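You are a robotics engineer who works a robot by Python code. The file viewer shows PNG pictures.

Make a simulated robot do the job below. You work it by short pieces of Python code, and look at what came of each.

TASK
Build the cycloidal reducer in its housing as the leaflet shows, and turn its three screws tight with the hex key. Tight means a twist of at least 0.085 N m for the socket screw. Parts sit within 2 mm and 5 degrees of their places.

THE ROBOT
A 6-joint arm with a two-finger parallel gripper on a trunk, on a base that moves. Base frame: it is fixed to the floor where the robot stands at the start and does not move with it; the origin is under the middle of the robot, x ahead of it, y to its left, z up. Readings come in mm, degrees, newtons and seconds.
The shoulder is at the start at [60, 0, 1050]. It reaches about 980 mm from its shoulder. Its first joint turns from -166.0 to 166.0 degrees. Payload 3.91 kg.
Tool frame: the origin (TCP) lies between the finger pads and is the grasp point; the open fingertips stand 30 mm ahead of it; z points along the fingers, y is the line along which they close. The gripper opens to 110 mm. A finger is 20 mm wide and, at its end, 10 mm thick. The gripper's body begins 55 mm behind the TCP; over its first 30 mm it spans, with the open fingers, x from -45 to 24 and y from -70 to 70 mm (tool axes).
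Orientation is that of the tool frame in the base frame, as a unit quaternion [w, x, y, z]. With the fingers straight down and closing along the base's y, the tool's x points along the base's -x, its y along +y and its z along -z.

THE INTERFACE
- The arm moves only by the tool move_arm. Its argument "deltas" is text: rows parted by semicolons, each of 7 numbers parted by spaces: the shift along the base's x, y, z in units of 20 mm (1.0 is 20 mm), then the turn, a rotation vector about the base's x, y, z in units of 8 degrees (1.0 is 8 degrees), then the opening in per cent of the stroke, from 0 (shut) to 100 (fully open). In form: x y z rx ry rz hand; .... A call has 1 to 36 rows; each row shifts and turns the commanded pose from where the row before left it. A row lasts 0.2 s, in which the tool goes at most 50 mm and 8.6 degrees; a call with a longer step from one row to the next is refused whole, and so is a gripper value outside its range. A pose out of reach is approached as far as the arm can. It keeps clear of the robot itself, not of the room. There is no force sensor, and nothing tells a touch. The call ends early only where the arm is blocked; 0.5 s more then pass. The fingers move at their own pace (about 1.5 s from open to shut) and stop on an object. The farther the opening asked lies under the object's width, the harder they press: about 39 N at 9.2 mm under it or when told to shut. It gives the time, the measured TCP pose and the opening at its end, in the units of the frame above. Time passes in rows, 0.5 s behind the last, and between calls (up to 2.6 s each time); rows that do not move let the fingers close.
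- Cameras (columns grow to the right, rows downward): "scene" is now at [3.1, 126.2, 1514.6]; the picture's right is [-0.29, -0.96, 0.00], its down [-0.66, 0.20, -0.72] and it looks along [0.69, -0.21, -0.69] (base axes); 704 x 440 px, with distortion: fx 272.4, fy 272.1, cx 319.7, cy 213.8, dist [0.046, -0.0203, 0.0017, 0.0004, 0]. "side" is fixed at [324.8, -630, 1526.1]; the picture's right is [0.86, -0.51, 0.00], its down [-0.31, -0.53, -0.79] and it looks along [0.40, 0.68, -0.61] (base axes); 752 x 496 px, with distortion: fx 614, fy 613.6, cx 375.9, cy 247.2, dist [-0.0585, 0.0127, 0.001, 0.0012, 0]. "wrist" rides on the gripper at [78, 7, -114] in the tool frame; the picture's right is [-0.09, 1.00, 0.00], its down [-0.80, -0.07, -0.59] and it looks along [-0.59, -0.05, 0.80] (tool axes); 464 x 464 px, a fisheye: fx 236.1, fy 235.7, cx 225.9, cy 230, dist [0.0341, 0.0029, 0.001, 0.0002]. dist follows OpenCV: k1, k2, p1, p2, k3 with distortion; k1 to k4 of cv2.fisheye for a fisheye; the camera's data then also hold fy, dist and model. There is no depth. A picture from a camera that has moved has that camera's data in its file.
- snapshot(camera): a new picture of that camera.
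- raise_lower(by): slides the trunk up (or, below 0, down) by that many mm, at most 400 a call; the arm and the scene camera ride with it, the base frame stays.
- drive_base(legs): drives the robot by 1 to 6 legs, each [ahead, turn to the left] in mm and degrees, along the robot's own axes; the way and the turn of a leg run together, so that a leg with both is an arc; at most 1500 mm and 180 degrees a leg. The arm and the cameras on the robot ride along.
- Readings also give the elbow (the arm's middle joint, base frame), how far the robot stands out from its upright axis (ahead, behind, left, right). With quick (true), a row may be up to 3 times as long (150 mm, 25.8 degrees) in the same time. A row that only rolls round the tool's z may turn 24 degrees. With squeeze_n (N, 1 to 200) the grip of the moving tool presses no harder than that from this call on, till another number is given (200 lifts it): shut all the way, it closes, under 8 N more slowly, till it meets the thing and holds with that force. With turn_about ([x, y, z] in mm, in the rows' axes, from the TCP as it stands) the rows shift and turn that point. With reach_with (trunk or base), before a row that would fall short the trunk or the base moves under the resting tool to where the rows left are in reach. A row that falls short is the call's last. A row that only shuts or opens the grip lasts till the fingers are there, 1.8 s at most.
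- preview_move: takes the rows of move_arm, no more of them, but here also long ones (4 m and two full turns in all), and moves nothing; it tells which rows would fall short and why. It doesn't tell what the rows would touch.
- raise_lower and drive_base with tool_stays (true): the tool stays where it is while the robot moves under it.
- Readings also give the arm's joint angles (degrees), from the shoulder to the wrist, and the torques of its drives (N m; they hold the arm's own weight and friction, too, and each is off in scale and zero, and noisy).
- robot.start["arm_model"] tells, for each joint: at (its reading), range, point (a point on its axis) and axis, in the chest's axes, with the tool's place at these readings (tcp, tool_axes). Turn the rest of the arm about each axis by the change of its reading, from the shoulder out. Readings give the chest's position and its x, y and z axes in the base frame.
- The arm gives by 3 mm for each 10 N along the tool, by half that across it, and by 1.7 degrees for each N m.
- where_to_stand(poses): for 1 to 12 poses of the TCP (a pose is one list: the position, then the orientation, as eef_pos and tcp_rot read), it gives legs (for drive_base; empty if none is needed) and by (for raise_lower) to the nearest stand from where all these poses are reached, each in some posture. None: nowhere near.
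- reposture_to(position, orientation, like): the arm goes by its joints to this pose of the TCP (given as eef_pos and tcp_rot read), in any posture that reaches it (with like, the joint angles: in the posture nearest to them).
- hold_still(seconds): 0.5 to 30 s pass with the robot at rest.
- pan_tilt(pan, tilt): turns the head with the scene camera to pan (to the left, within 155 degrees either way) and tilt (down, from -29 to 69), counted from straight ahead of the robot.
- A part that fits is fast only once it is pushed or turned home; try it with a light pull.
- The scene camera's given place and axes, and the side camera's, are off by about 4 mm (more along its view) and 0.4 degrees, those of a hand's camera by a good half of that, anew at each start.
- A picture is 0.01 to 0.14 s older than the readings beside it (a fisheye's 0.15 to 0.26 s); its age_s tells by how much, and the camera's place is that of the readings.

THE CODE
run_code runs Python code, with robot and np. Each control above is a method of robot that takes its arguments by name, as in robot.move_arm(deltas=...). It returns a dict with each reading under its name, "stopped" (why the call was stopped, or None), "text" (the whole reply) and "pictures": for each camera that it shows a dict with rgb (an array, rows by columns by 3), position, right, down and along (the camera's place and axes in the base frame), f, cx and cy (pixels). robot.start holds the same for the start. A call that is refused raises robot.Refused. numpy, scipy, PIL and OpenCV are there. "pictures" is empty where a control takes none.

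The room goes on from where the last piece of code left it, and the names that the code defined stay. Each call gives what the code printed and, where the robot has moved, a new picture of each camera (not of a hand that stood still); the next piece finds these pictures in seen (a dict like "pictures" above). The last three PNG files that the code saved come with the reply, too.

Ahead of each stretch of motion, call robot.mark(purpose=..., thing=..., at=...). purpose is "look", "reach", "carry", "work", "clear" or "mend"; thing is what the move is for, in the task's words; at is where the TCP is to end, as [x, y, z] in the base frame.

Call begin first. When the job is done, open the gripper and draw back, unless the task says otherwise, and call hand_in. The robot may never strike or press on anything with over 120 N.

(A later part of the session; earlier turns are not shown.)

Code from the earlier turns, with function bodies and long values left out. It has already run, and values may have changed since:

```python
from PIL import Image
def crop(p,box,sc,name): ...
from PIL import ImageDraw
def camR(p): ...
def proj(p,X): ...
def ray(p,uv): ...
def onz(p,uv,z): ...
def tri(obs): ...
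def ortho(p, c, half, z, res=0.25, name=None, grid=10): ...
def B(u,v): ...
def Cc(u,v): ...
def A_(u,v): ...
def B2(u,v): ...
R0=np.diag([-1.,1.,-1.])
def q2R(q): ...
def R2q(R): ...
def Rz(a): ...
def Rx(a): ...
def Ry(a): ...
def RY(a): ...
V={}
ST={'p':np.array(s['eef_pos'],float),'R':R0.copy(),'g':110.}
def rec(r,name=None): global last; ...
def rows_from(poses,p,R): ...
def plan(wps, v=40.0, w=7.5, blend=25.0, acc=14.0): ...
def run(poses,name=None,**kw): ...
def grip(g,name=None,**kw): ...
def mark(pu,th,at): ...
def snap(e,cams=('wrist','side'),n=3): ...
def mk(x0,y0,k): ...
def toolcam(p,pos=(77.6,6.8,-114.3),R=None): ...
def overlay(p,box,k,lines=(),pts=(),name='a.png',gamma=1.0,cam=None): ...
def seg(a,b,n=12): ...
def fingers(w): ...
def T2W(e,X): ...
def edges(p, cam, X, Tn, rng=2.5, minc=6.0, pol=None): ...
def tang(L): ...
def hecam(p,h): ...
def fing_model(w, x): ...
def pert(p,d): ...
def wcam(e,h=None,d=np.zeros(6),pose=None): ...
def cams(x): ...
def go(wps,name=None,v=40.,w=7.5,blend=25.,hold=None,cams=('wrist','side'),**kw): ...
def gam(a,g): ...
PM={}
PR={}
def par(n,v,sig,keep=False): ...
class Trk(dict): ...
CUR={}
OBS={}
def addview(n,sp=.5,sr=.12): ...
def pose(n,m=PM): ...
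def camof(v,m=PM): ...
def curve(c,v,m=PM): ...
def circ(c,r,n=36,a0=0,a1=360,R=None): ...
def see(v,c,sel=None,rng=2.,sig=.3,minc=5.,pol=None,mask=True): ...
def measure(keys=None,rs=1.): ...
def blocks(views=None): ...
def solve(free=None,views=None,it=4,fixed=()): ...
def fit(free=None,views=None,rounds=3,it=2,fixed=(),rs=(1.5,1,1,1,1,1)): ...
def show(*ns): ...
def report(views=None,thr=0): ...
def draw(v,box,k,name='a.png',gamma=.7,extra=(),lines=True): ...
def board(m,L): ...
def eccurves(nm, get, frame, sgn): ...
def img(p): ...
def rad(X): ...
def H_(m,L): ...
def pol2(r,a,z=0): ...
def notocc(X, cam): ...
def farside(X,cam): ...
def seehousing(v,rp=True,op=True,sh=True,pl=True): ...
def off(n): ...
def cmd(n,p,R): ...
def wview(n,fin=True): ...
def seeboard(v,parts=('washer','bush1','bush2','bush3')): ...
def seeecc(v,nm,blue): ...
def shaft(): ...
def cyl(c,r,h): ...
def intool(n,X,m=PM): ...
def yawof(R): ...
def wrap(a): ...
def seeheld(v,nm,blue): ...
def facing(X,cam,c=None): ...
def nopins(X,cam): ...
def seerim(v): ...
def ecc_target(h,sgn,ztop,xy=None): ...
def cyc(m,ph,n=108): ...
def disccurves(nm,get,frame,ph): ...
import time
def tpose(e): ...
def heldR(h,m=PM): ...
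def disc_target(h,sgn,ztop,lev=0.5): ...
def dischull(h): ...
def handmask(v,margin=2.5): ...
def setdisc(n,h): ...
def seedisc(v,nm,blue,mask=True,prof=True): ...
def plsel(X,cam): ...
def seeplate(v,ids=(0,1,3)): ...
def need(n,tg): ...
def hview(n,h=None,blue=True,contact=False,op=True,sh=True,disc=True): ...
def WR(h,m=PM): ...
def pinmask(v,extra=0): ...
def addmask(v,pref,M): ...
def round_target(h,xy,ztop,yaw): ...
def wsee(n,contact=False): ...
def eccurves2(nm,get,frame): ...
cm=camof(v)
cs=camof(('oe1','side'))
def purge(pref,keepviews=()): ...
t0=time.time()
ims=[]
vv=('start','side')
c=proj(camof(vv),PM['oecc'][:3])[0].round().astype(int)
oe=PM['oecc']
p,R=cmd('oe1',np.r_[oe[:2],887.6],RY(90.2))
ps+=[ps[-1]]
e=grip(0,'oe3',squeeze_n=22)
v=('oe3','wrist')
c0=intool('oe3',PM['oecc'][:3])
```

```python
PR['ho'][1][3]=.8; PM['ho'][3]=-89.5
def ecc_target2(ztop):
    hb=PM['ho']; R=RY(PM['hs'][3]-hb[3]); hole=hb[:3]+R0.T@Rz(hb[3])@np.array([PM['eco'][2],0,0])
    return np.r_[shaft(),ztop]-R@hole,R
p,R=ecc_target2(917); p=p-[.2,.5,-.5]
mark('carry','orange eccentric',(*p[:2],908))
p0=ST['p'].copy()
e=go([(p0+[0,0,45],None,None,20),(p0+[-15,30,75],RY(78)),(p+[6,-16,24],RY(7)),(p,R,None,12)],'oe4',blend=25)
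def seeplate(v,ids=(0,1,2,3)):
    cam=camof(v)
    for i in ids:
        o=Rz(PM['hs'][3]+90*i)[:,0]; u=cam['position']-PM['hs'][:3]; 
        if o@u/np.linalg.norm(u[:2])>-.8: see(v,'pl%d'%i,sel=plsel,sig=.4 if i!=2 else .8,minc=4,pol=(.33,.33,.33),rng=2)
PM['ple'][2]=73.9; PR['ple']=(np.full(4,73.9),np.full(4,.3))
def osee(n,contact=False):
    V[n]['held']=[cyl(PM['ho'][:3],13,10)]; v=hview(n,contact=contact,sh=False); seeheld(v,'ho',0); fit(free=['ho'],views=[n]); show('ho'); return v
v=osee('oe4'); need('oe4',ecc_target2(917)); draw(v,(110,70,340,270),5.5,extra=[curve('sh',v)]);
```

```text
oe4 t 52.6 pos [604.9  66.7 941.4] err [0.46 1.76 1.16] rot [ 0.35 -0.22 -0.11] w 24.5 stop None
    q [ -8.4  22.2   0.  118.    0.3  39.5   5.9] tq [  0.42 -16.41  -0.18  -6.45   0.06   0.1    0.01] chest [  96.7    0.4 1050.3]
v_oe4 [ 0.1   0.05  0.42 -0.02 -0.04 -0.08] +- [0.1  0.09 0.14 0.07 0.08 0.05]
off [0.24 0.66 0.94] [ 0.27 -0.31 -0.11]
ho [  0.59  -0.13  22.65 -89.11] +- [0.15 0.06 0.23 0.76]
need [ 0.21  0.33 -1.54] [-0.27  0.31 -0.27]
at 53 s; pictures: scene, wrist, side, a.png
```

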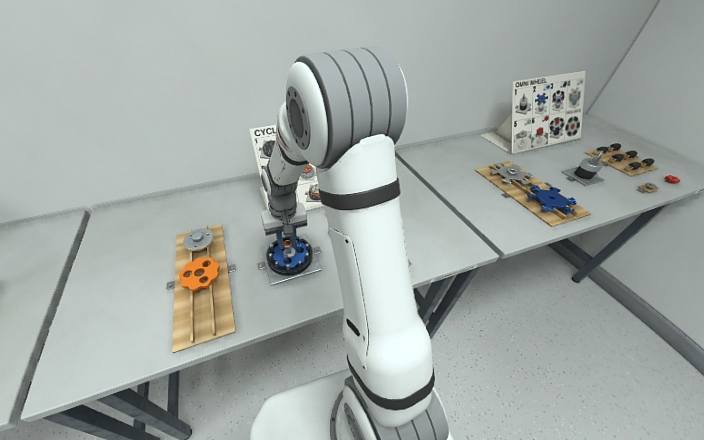

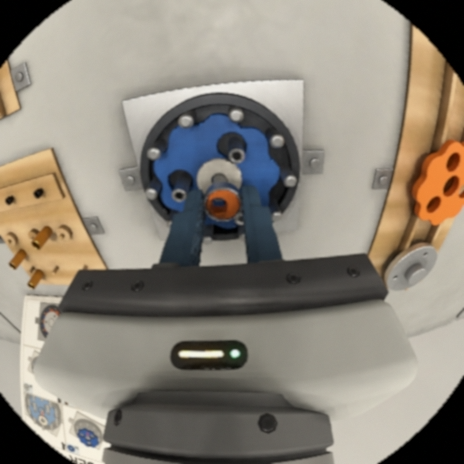

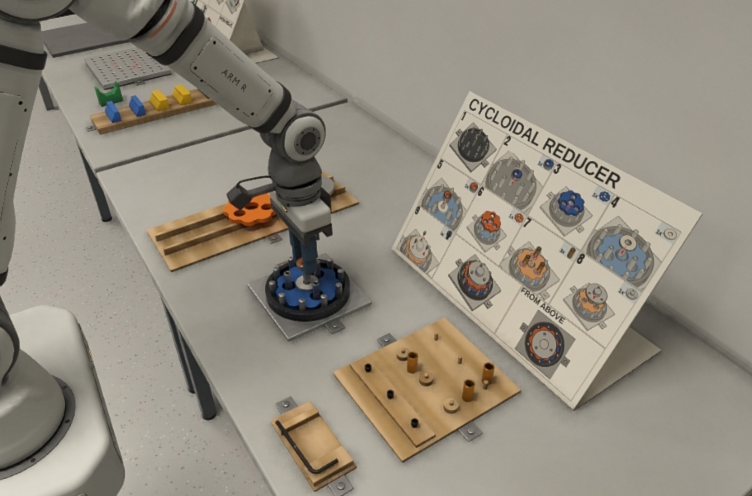

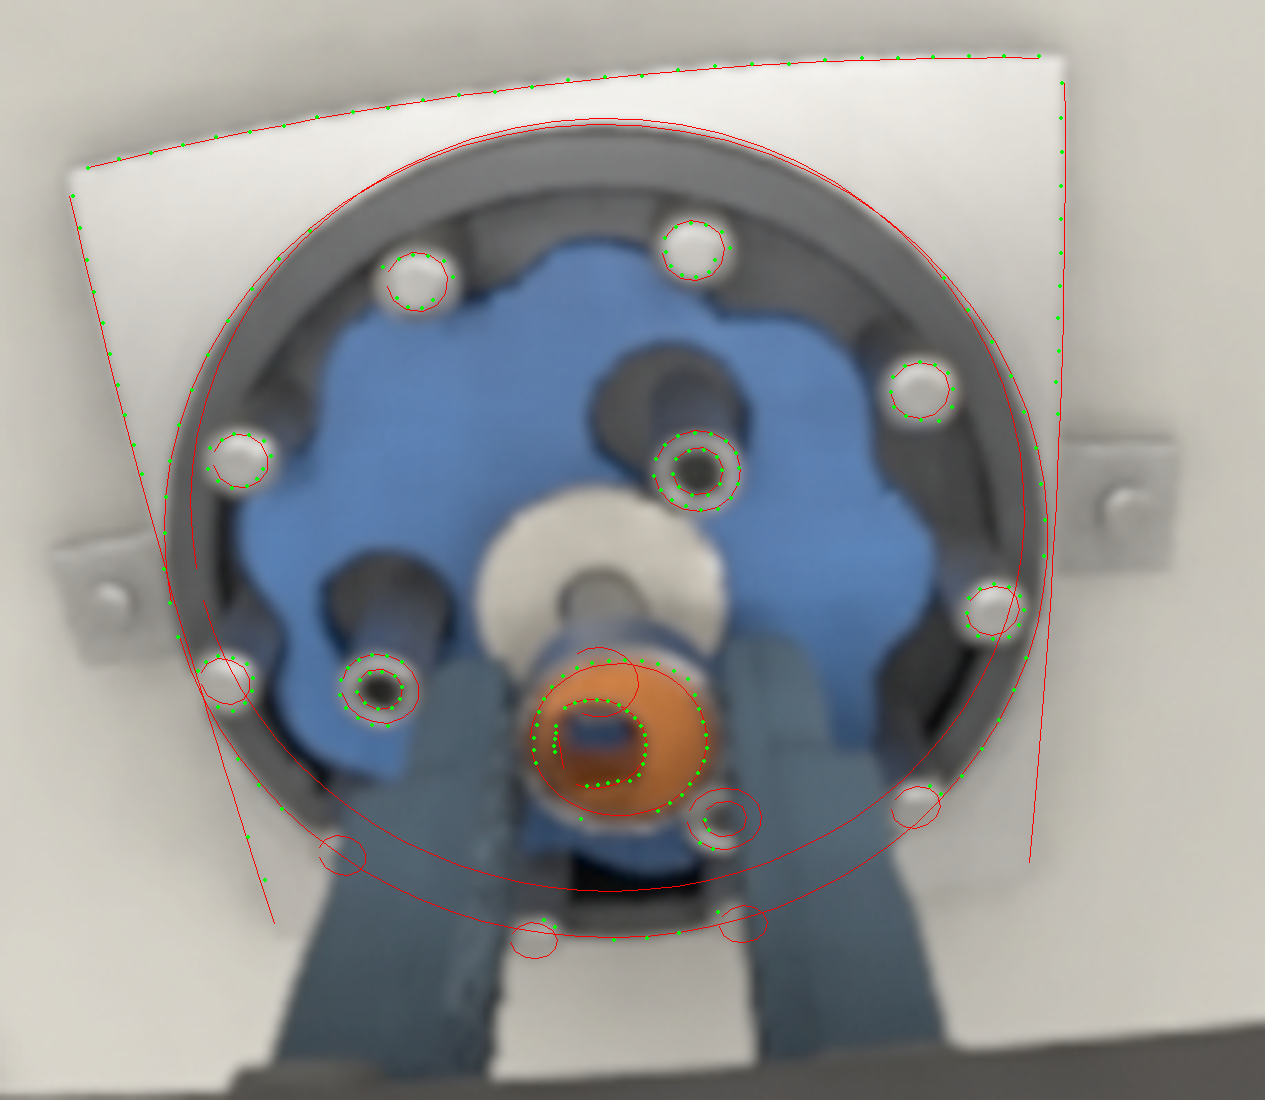

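```python
par('wp',[0,0,-21.5],[.5,.5,3]); CUR['wp_o']=(lambda m:H_(m,circ(m['wp'],m['wr'][0])),'w')
see(('oe4','wrist'),'wp_o',pol=(.5,.3,.2)); see(('oe1','side'),'wp_o',pol=(.5,.3,.2),sel=lambda X,cam:facing(X,cam)<0); see(('oe3','side'),'wp_o',pol=(.5,.3,.2),sel=lambda X,cam:facing(X,cam)<0)
fit(free=['wp']); show('wp')
PM['ho'][:2]=[.45,.12]
p,R=cmd('oe4',*ecc_target2(905))
e=go([(p+[0,0,9],R,None,3),(p,R)],'oe5',v=3.5,blend=0)
V['oe5']['held']=V['oe4']['held']; v=hview('oe5',contact=True,sh=False); need('oe5',ecc_target2(905)); draw(v,(175,155,275,255),11,lines=False,extra=[curve(c,v) for c in ('ho_o','sh')]);
```

```text
wp [  0.3   -0.33 -19.05] +- [0.07 0.09 0.16]
oe5 t 54.1 pos [605.   67.  926.8] err [0.48 1.99 0.09] rot [0.15 0.04 0.16] w 24.5 stop None
    q [ -8.5  24.    0.  118.1  -0.2  38.2   6.5] tq [  0.04 -17.34  -0.38  -5.74   0.01  -0.01   0.05] chest [  96.5    0.3 1050.3]
v_oe5 [-0.28  0.01 -0.01  0.   -0.03  0.01] +- [0.08 0.08 0.13 0.07 0.08 0.05]
off [ 0.31  0.96 -0.64] [0.08 0.01 0.26]
need [-0.07 -0.3   1.58] [ 0.19 -0.31 -0.38]
at 54 s; pictures: scene, wrist, side, a.png
```

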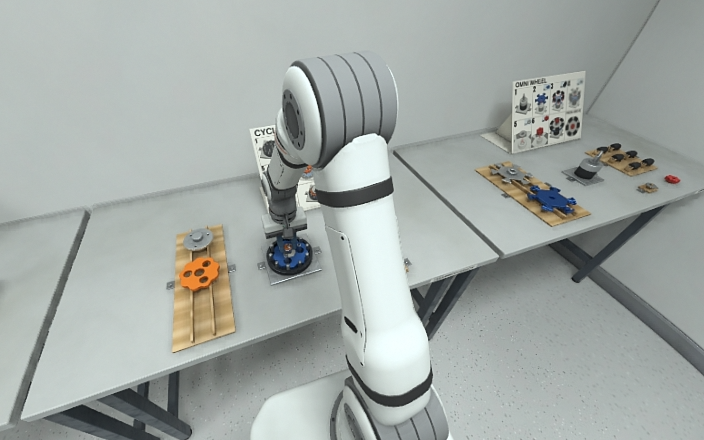

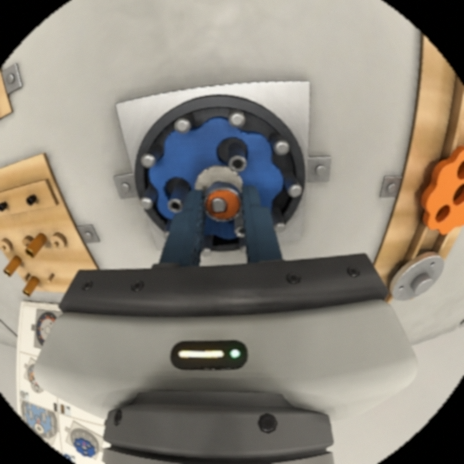

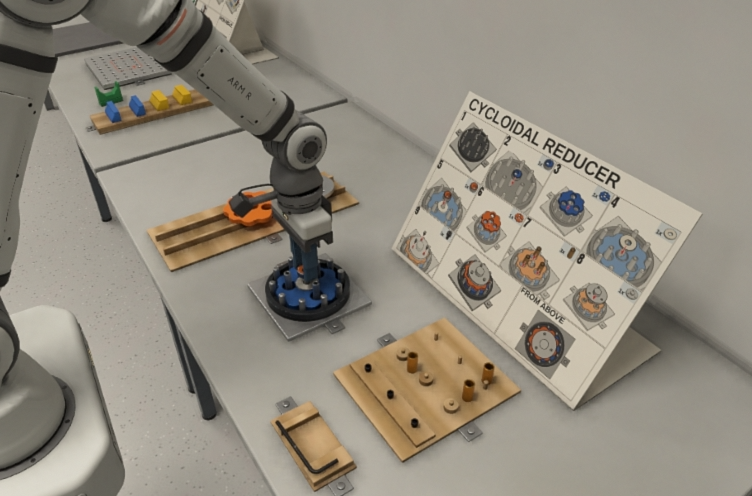

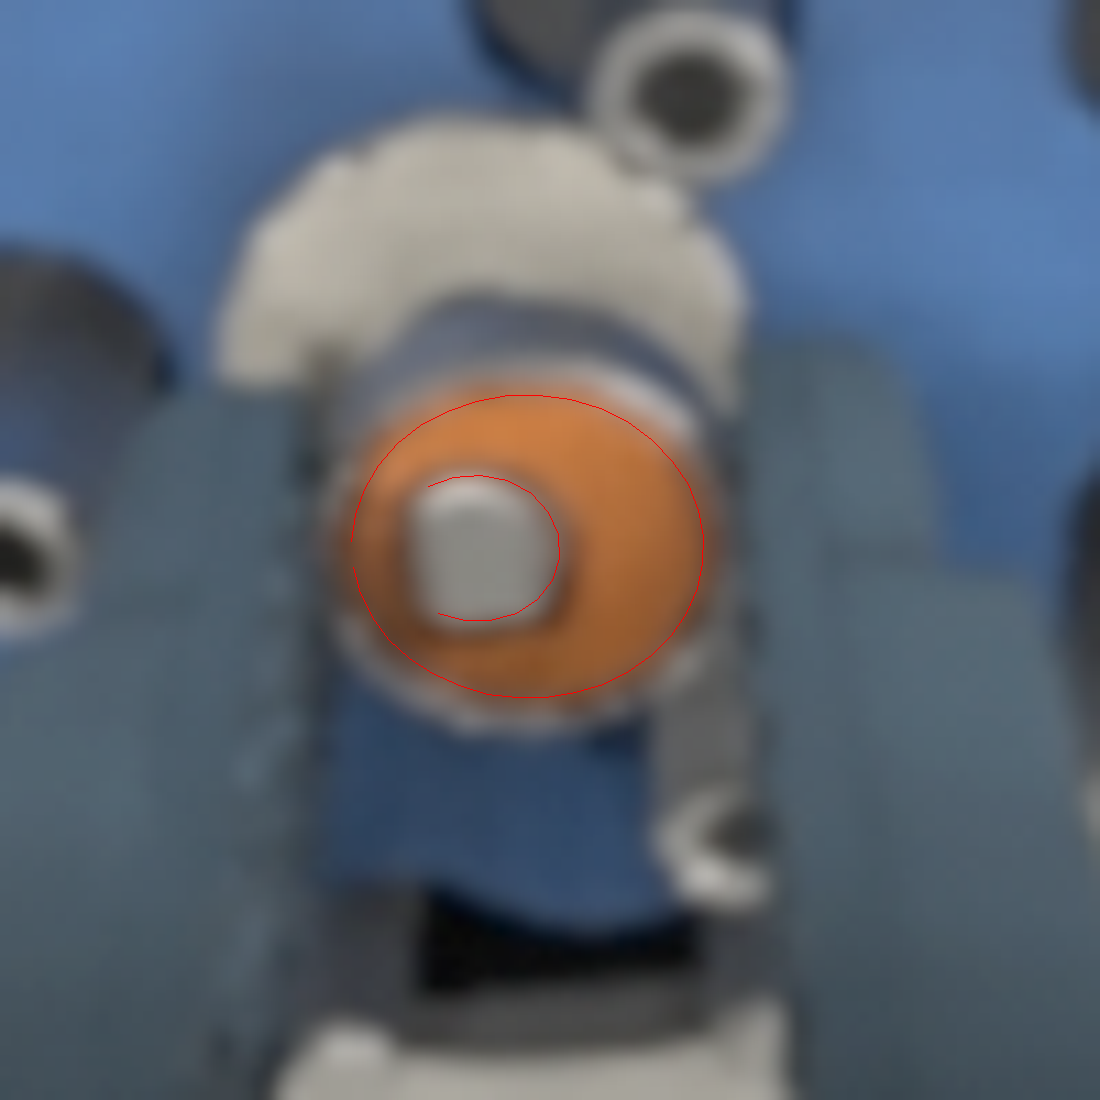

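```python
p=ST['p']+[0,-.15,0]; p[2]=887.6+PM['ho'][2]+.6
e=go([(p+[0,0,4],None,None,7),(p,None,None,2.5)],'oe6',blend=0)
V['oe6']['held']=V['oe4']['held']; v=hview('oe6',contact=True,sh=False); print(intool('oe6',PM['hs'][:3]), pose('oe6')[0][2]-PM['ho'][2]-PM['hs'][2]); draw(v,(175,155,275,255),11,lines=False,extra=[curve(c,v) for c in ('ho_o','sh')]);
```

```text
oe6 t 55.4 pos [605.   65.9 910.7] err [ 0.48  1.04 -0.15] rot [0.15 0.04 0.16] w 24.5 stop None
    q [ -8.5  25.6   0.  118.6  -0.2  36.2   6.5] tq [  0.18 -17.47  -0.25  -5.7    0.03  -0.02   0.08] chest [  96.5    0.3 1050.3]
v_oe6 [ 0.29  0.55  0.16  0.04  0.05 -0.01] +- [0.07 0.06 0.13 0.07 0.08 0.05]
off [0.38 1.09 0.67] [0.13 0.04 0.27]
[ 0.48 -3.08 13.41] -9.243163833491849
at 55 s; pictures: scene, wrist, side, a.png
```

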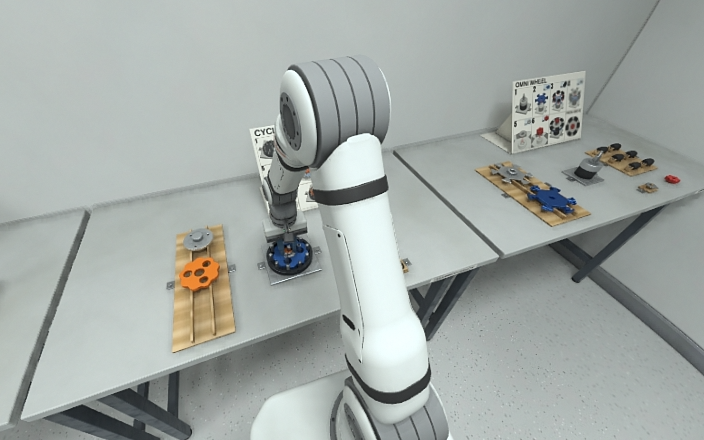

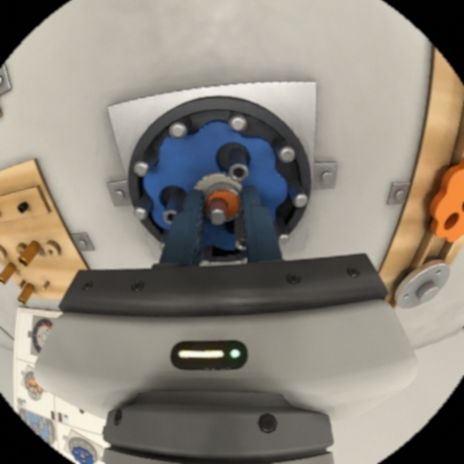

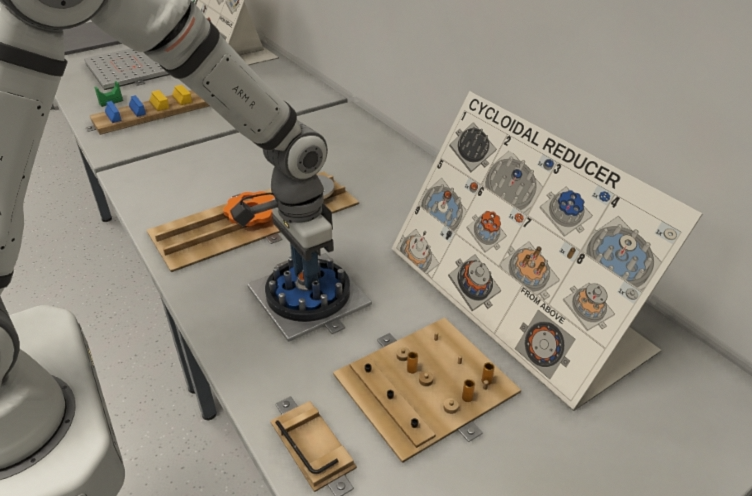

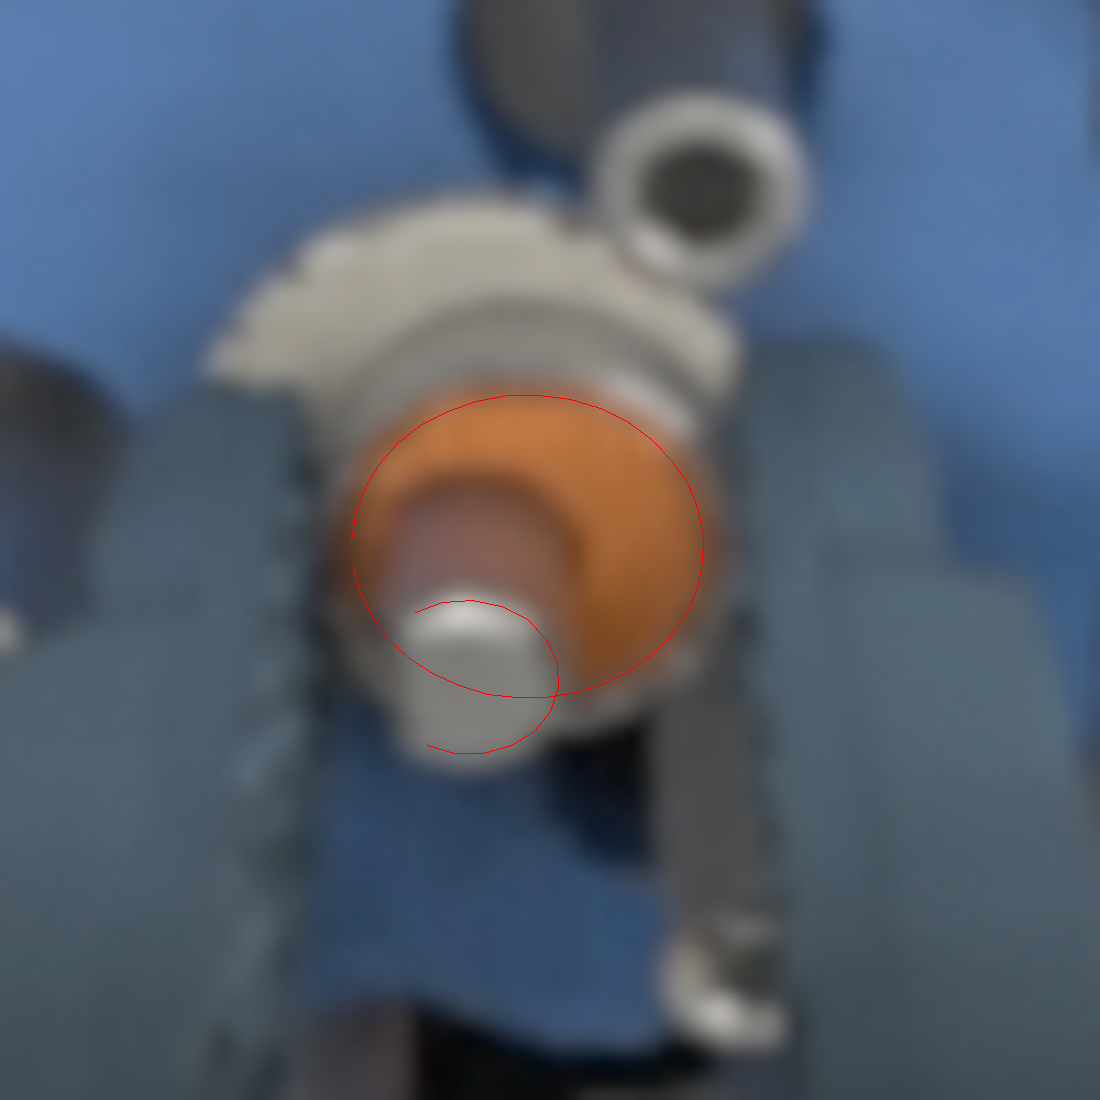

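```python
p0=ST['p'].copy()
mark('clear','orange eccentric',p0+[0,0,35])
grip(30)
b=PM['od']; gp=b[:3]+pol2(3,b[3])+[0,0,30-7]
mark('reach','orange disc',gp)
e=go([(p0+[0,0,36],None,30,20),(p0+[0,45,52],RY(6),110),(gp+[0,0,55],RY(b[3]-180)),(gp+[0,0,26],None,None,20)],'od1',blend=20)
wview('od1'); v=('od1','wrist'); seedisc(v,'od',0)
par('cv',[738,320,878,0],[6,6,5,60])
PR['v_od1'][1][:3]=.7
fit(free=['od','v_od1'],views=['od1','bd1','in1b'],rounds=4); show('od','v_od1'); print(off('od1'),intool('od1',PM['od'][:3]))
draw(v,(100,70,360,280),5); draw(('od1','side'),(250,230,370,335),10,'c.png',lines=False,extra=[H_(PM,circ((-3,0,-9.3),12.5))]);
```

```text
None t 56.0 pos [605.1  65.9 910.5] err [ 0.58  1.04 -0.35] rot [0.04 0.03 0.16] w 30.4 stop None
    q [ -8.5  25.6   0.  118.5  -0.2  36.2   6.5] tq [ -0.02 -16.75  -0.2   -5.62   0.05   0.01   0.05] chest [  96.6    0.3 1050.3]
od1 t 58.9 pos [605.  315.1 927.7] err [0.09 3.64 0.35] rot [ 0.13 -0.09 -0.04] w 109.9 stop None
    q [-35.1  33.7   0.   99.9  -0.1  46.2  12.6] tq [  0.23 -20.55  -0.21  -6.74   0.05  -0.05   0.04] chest [  96.6    0.4 1050.3]
od [607.7  312.66 878.32 202.66] +- [0.12 0.12 0.08 0.14]
v_od1 [-0.32 -0.6   1.56 -0.01  0.05  0.  ] +- [0.16 0.16 0.17 0.1  0.1  0.11]
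(array([0.12, 2.01, 1.68]), array([ 0.05, -0.12, -0.06])) [-2.04 -1.78 50.72]
at 59 s; pictures: scene, wrist, side, a.png, c.png
```

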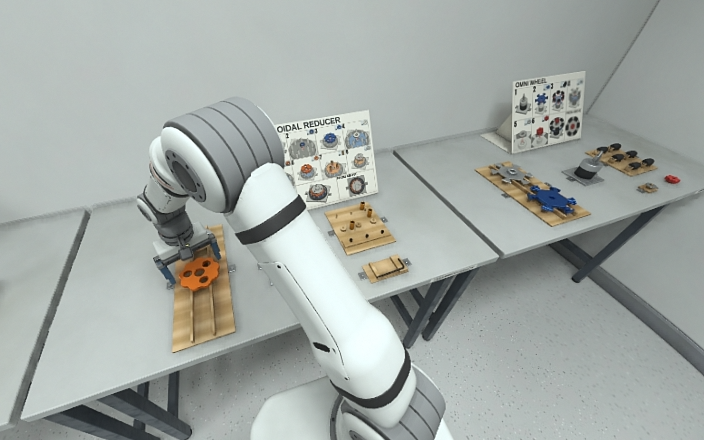

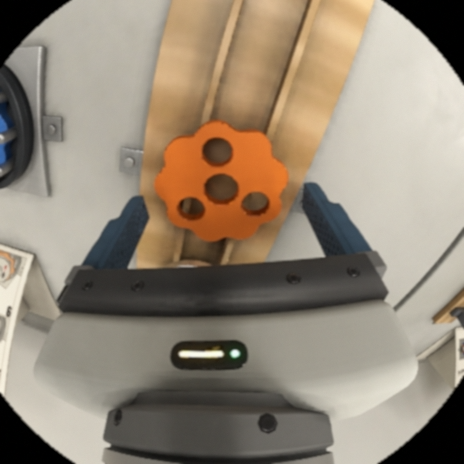

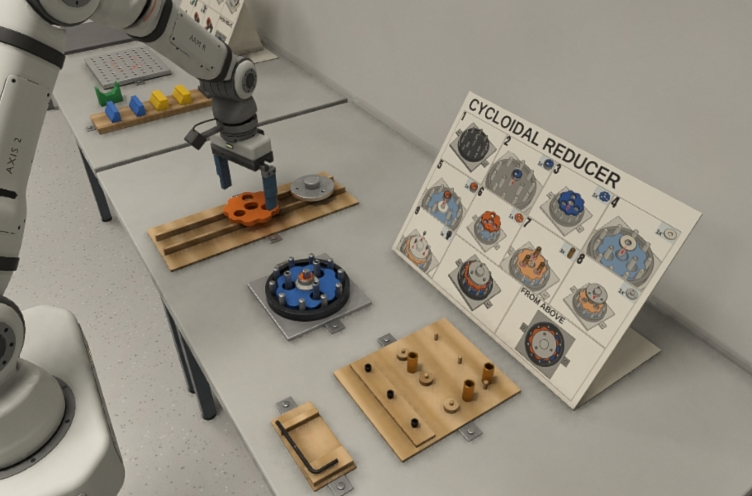

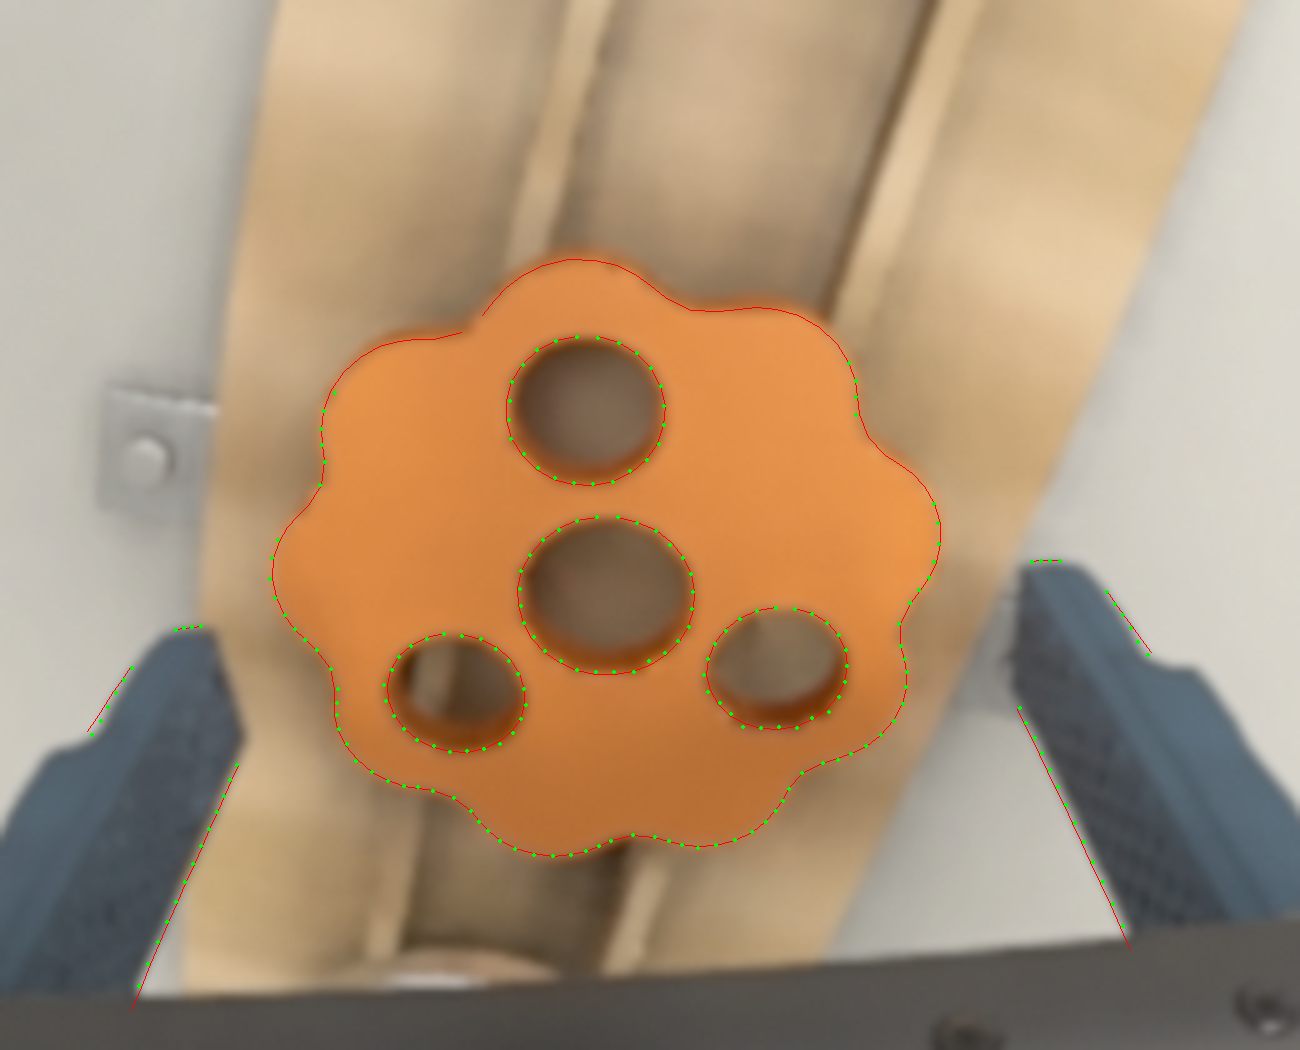

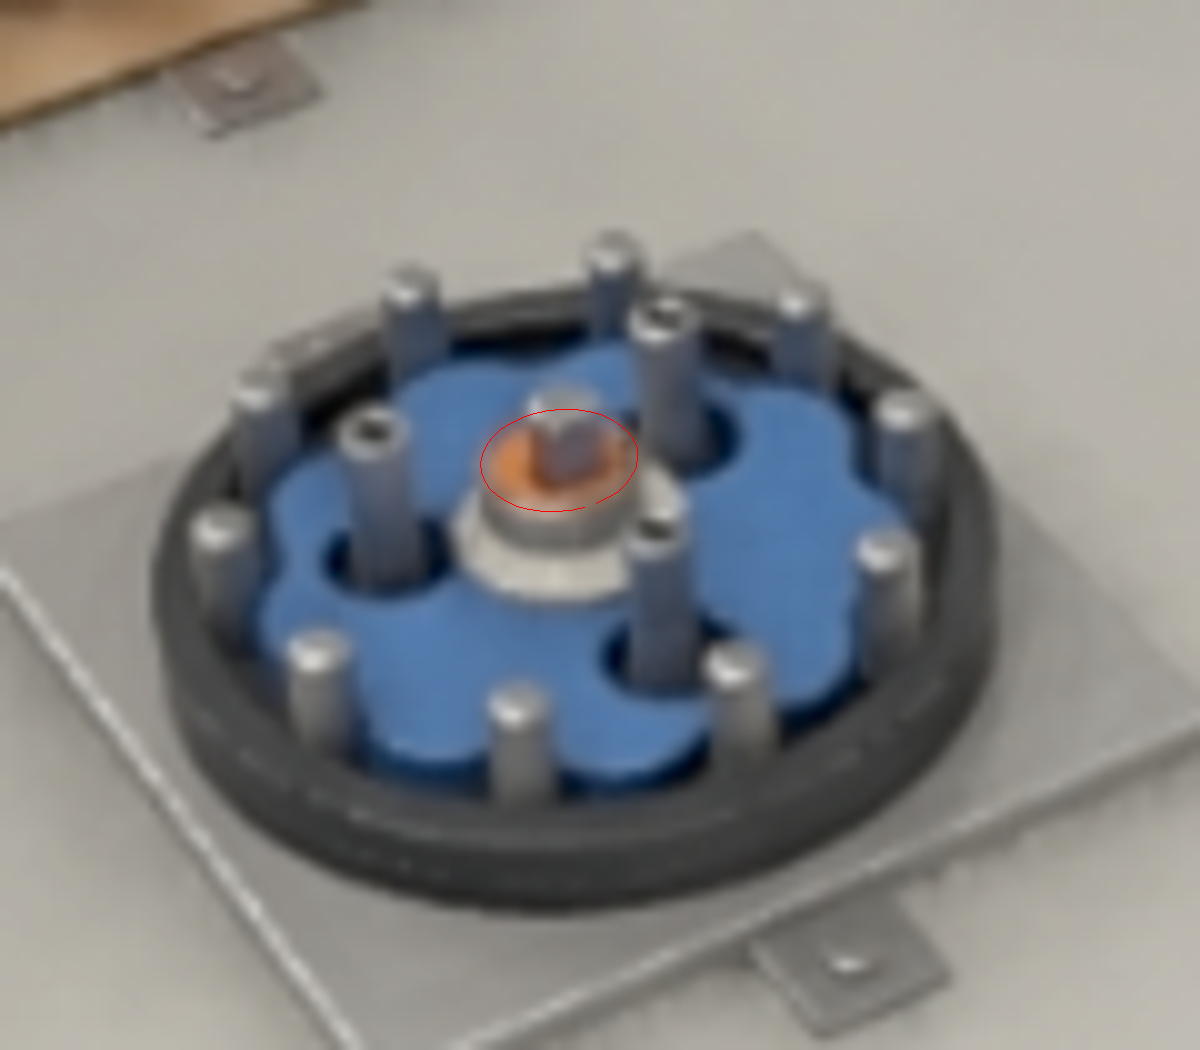

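```python
par('ob',[0,0,0],.5)
def cyc2(m,ph):
    mm={'cy':m['cy']+[0,0,m['ob'][0]]}; return cyc(mm,ph)
def disccurves2(nm,get,frame,ph=20):
    def wr_(f):
        if frame=='w': return lambda m:(lambda c,R:f(m)@R.T+c)(*get(m))
        return lambda m,e:(lambda c,R:f(m)@R.T+c)(*get(m))
    CUR[nm+'_p']=(wr_(lambda m:cyc2(m,ph)),frame); CUR[nm+'_c']=(wr_(lambda m:circ((0,0,0),m['dh'][0]+m['ob'][1],28)),frame)
    for i in range(3): CUR[nm+'_%d'%i]=(wr_(lambda m,i=i:circ(pol2(30,120*i),m['dh'][1]+m['ob'][2],24)),frame)
disccurves2('od',lambda m:(m['od'][:3],Rz(m['od'][3])),'w')
fit(free=['od','ob','v_od1'],views=['od1','bd1','in1b']); show('od','ob','v_od1'); print(off('od1'),intool('od1',PM['od'][:3]))
b=PM['od']; gp=b[:3]+pol2(3,b[3])+[0,0,30-7]
p,R=cmd('od1',gp,RY(b[3]-180))
ps=plan([(p+[0,0,12],R),(p,R,None,8)],v=12,blend=4); ps+=[ps[-1],ps[-1]]
e=run(ps,'od2'); e['pics']={}; snap(e)
wview('od2'); v=('od2','wrist'); seedisc(v,'od',0)
fit(free=['od','ob','v_od1','v_od2'],views=['od1','od2','bd1','in1b']); show('od','ob','v_od2'); c0=intool('od2',PM['od'][:3]); print(off('od2'),c0)
assert abs(c0[1])<1.8 and abs(c0[0]+3)<1.3 and 21<c0[2]<25
e=grip(0,'od3',squeeze_n=35); e['pics']={}; snap(e); wview('od3')
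par('hod',np.r_[c0,180,0,0],[2,2,.3,5,3,3]); disccurves2('hod',lambda m:(m['hod'][:3],heldR('hod',m)),'t')
v=('od3','wrist'); seedisc(v,'hod',0); fit(free=['hod'],views=['od3']); show('hod'); draw(v,(100,90,360,280),5);
```

```text
od [607.73 312.71 878.38 202.68] +- [0.12 0.12 0.08 0.14]
ob [ 0.18 -0.24 -0.11] +- [0.08 0.07 0.04]
v_od1 [ 0.02 -0.49  1.03 -0.01  0.06  0.01] +- [0.19 0.17 0.25 0.1  0.1  0.11]
(array([0.46, 2.12, 1.15]), array([ 0.06, -0.11, -0.05])) [-1.74 -1.73 50.13]
od2 t 60.0 pos [605.3 312.  901.4] err [0.8  2.58 1.17] rot [ 0.1  -0.33 -0.14] w 109.9 stop None
    q [-34.8  36.1   0.  100.9  -0.1  42.9  12.4] tq [ -0.02 -21.53  -0.24  -6.07   0.02   0.03   0.04] chest [  96.4    0.3 1050.4]
od [607.62 312.65 878.41 202.69] +- [0.12 0.12 0.08 0.1 ]
ob [ 0.19 -0.11 -0.08] +- [0.06 0.05 0.03]
v_od2 [ 1.25  0.38 -0.82  0.    0.07 -0.02] +- [0.15 0.13 0.18 0.09 0.1  0.1 ]
(array([ 1.43,  1.49, -0.3 ]), array([ 0.09, -0.26, -0.2 ])) [-2.17  0.97 21.52]
od3 t 60.8 pos [605.5 312.1 901.2] err [1.   2.68 0.97] rot [ 0.22 -0.31 -0.  ] w 102.8 stop None
    q [-34.8  36.1   0.  100.8  -0.1  42.8  12.3] tq [  0.07 -20.77  -0.22  -6.49   0.08  -0.09   0.03] chest [  96.5    0.3 1050.4]
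hod [ -2.41   0.21  22.33 180.28  -0.07   0.05] +- [0.09 0.04 0.15 0.1  0.16 0.19]
at 61 s; pictures: scene, wrist, side, a.png
```

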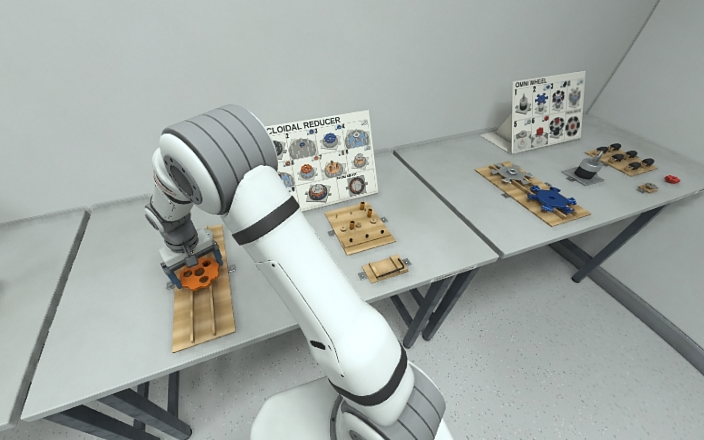

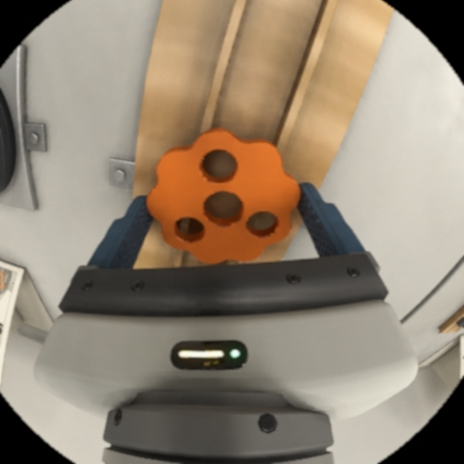

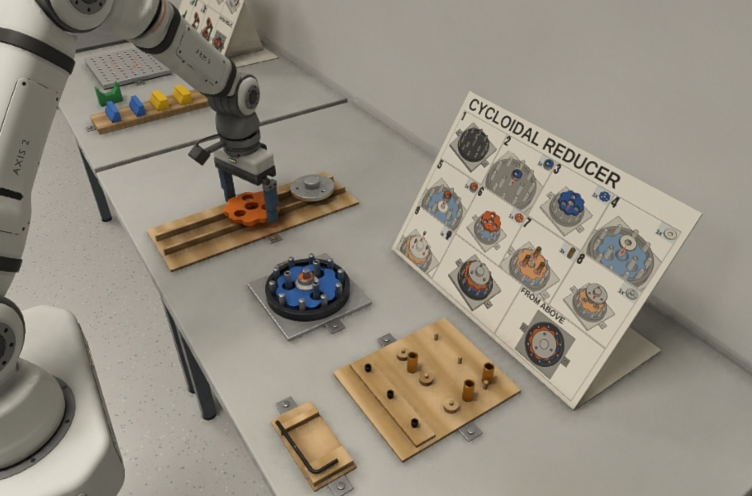

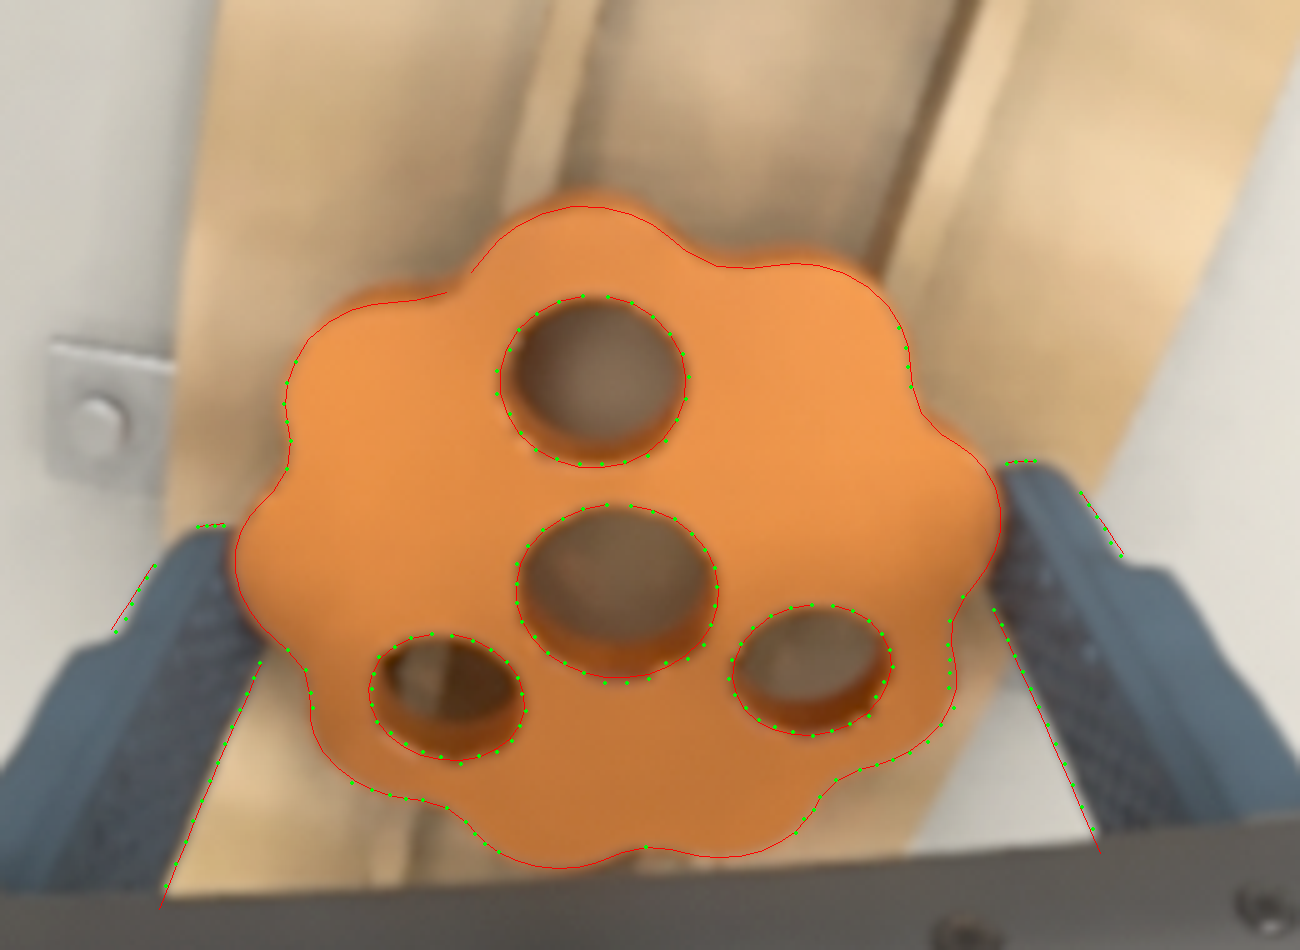

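```python
ECC=2.95
def dischull(h): return [(lambda X:np.vstack([X,X+[0,0,9.5]]))(cyc(PM,20 if h=='hod' else 0)@heldR(h).T+PM[h][:3])]
PR['hod'][0][2]=22.2; PR['hod'][1][2]=.5
p,R=disc_target('hod',-1,917,0); p=p-[.6,.5,0]
mark('carry','orange disc',(*p[:2],911))
p0=ST['p'].copy()
e=go([(p0+[0,0,25],None,None,14),(p0+[0,-28,62],RY(30)),(p+[0,18,24],RY(87)),(p,R,None,14)],'od4',blend=30)
v=hview('od4','hod',blue=False); need('od4',disc_target('hod',-1,917))
e=go([cmd('od4',*disc_target('hod',-1,902.5))],'od5',v=8)
v=hview('od5','hod',blue=False); need('od5',disc_target('hod',-1,902.5)); draw(v,(100,70,360,280),5);
```

```text
od4 t 64.2 pos [604.   64.6 939.2] err [-0.02  1.73 -0.13] rot [0.16 0.17 0.04] w 102.8 stop None
    q [ -8.2  22.3   0.  118.1   0.2  39.7 -84.3] tq [  0.1  -16.46   0.01  -6.05   0.01  -0.07   0.09] chest [  96.6    0.3 1050.3]
v_od4 [-0.5   0.2   0.62 -0.05  0.04 -0.  ] +- [0.12 0.13 0.17 0.09 0.08 0.06]
hod [ -2.41   0.26  21.9  180.13  -0.54   0.01] +- [0.09 0.04 0.15 0.09 0.14 0.19]
off [-0.73  0.92  0.69] [0.14 0.16 0.04]
need [ 1.49 -0.42 -1.12] [-0.15  0.1   0.11]
od5 t 65.3 pos [604.2  64.2 923.8] err [-1.31  1.75  0.09] rot [ 0.31  0.06 -0.07] w 102.8 stop None
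    q [ -8.   24.1   0.  118.5   0.2  37.6 -84.5] tq [  0.21 -17.52  -0.13  -5.7    0.02   0.04   0.02] chest [  96.6    0.3 1050.3]
v_od5 [ 0.4  -0.27  0.67  0.03  0.06 -0.06] +- [0.06 0.09 0.11 0.08 0.06 0.05]
hod [ -2.5    0.24  22.12 180.06  -0.55  -0.21] +- [0.09 0.04 0.15 0.09 0.14 0.2 ]
off [-0.55  0.4   0.42] [ 0.32  0.05 -0.14]
need [-0.19  0.48  0.49] [-0.29  0.12  0.25]
at 65 s; pictures: scene, wrist, side, a.png
```

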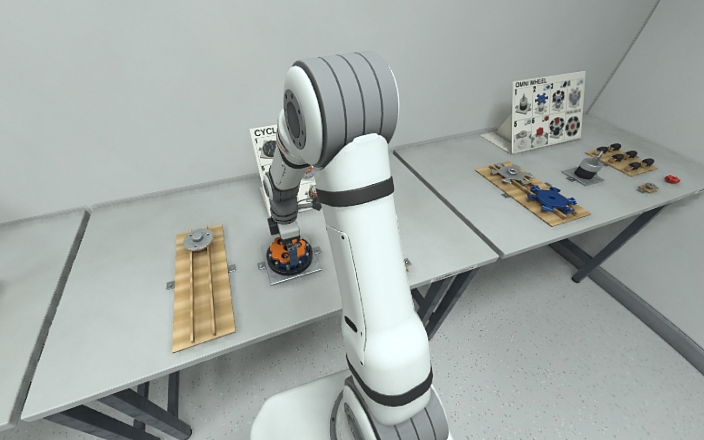

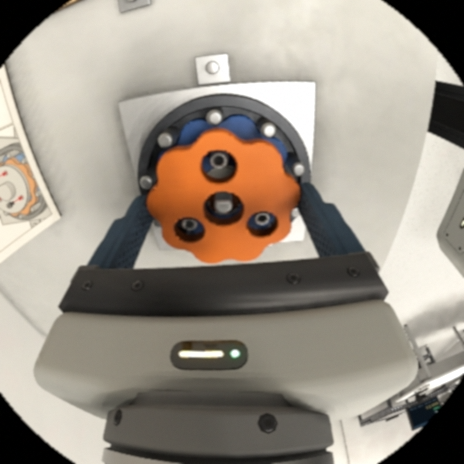

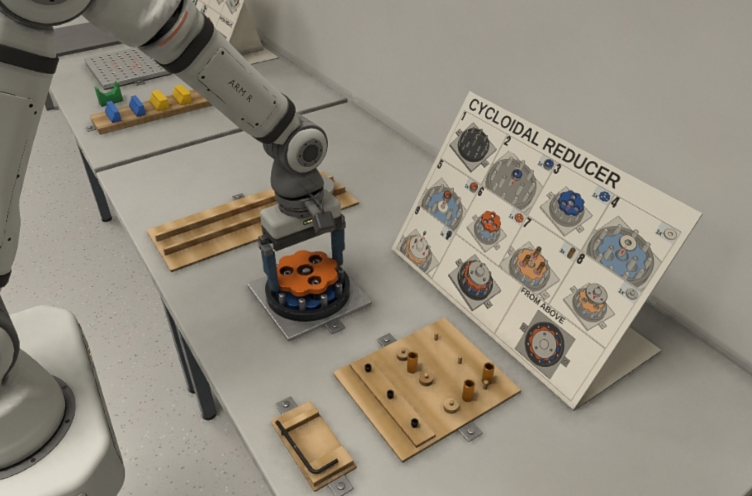

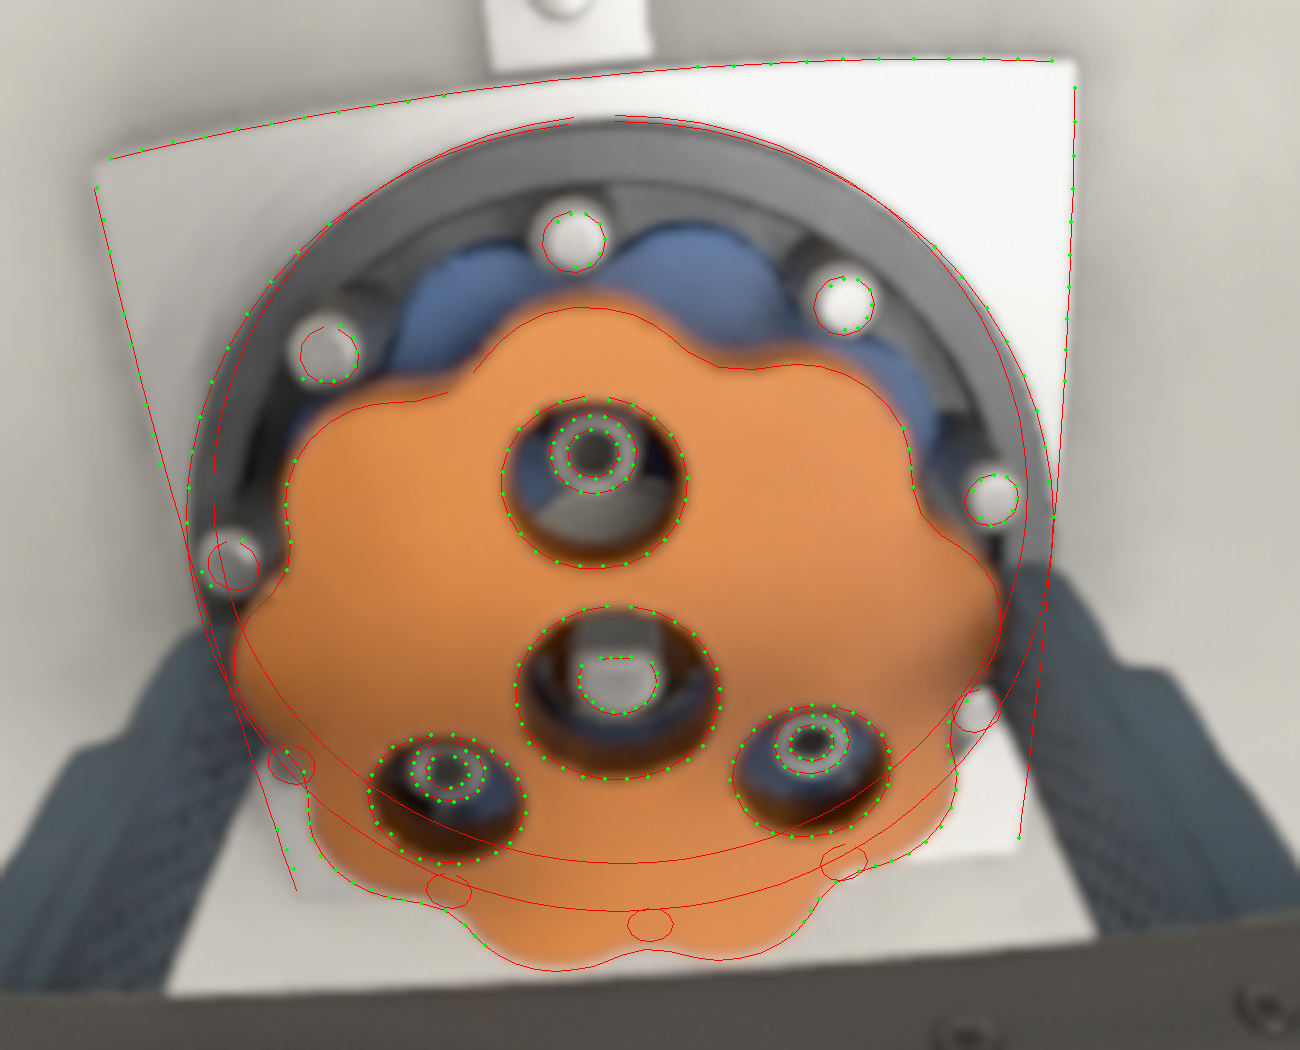

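```python
ECC=2.85
p,R=cmd('od5',*disc_target('hod',-1,894))
e=go([(p+[0,0,6.5],R,None,2),(p,R)],'od6',v=2.5,blend=0)
v=hview('od6','hod',blue=False,contact=True); need('od6',disc_target('hod',-1,894)); draw(v,(100,70,360,280),5,lines=False,extra=[curve('hod_p',v)]);
```

```text
od6 t 66.6 pos [606.   64.3 916.6] err [0.68 1.47 0.9 ] rot [0.03 0.01 0.16] w 102.8 stop None
    q [ -8.3  25.1   0.  118.4  -0.6  36.8 -84.1] tq [  0.06 -17.74  -0.35  -5.63  -0.02  -0.07   0.04] chest [  96.6    0.3 1050.3]
v_od6 [-0.97 -0.14 -0.47 -0.02 -0.04 -0.05] +- [0.06 0.08 0.12 0.08 0.06 0.05]
hod [ -2.34   0.22  21.97 180.07  -0.3   -0.2 ] +- [0.09 0.04 0.15 0.09 0.15 0.2 ]
off [-0.18  0.62  0.02] [0.04 0.04 0.12]
need [-0.45 -0.07  0.26] [ 0.3  -0.11 -0.27]
at 67 s; pictures: scene, wrist, side, a.png
```

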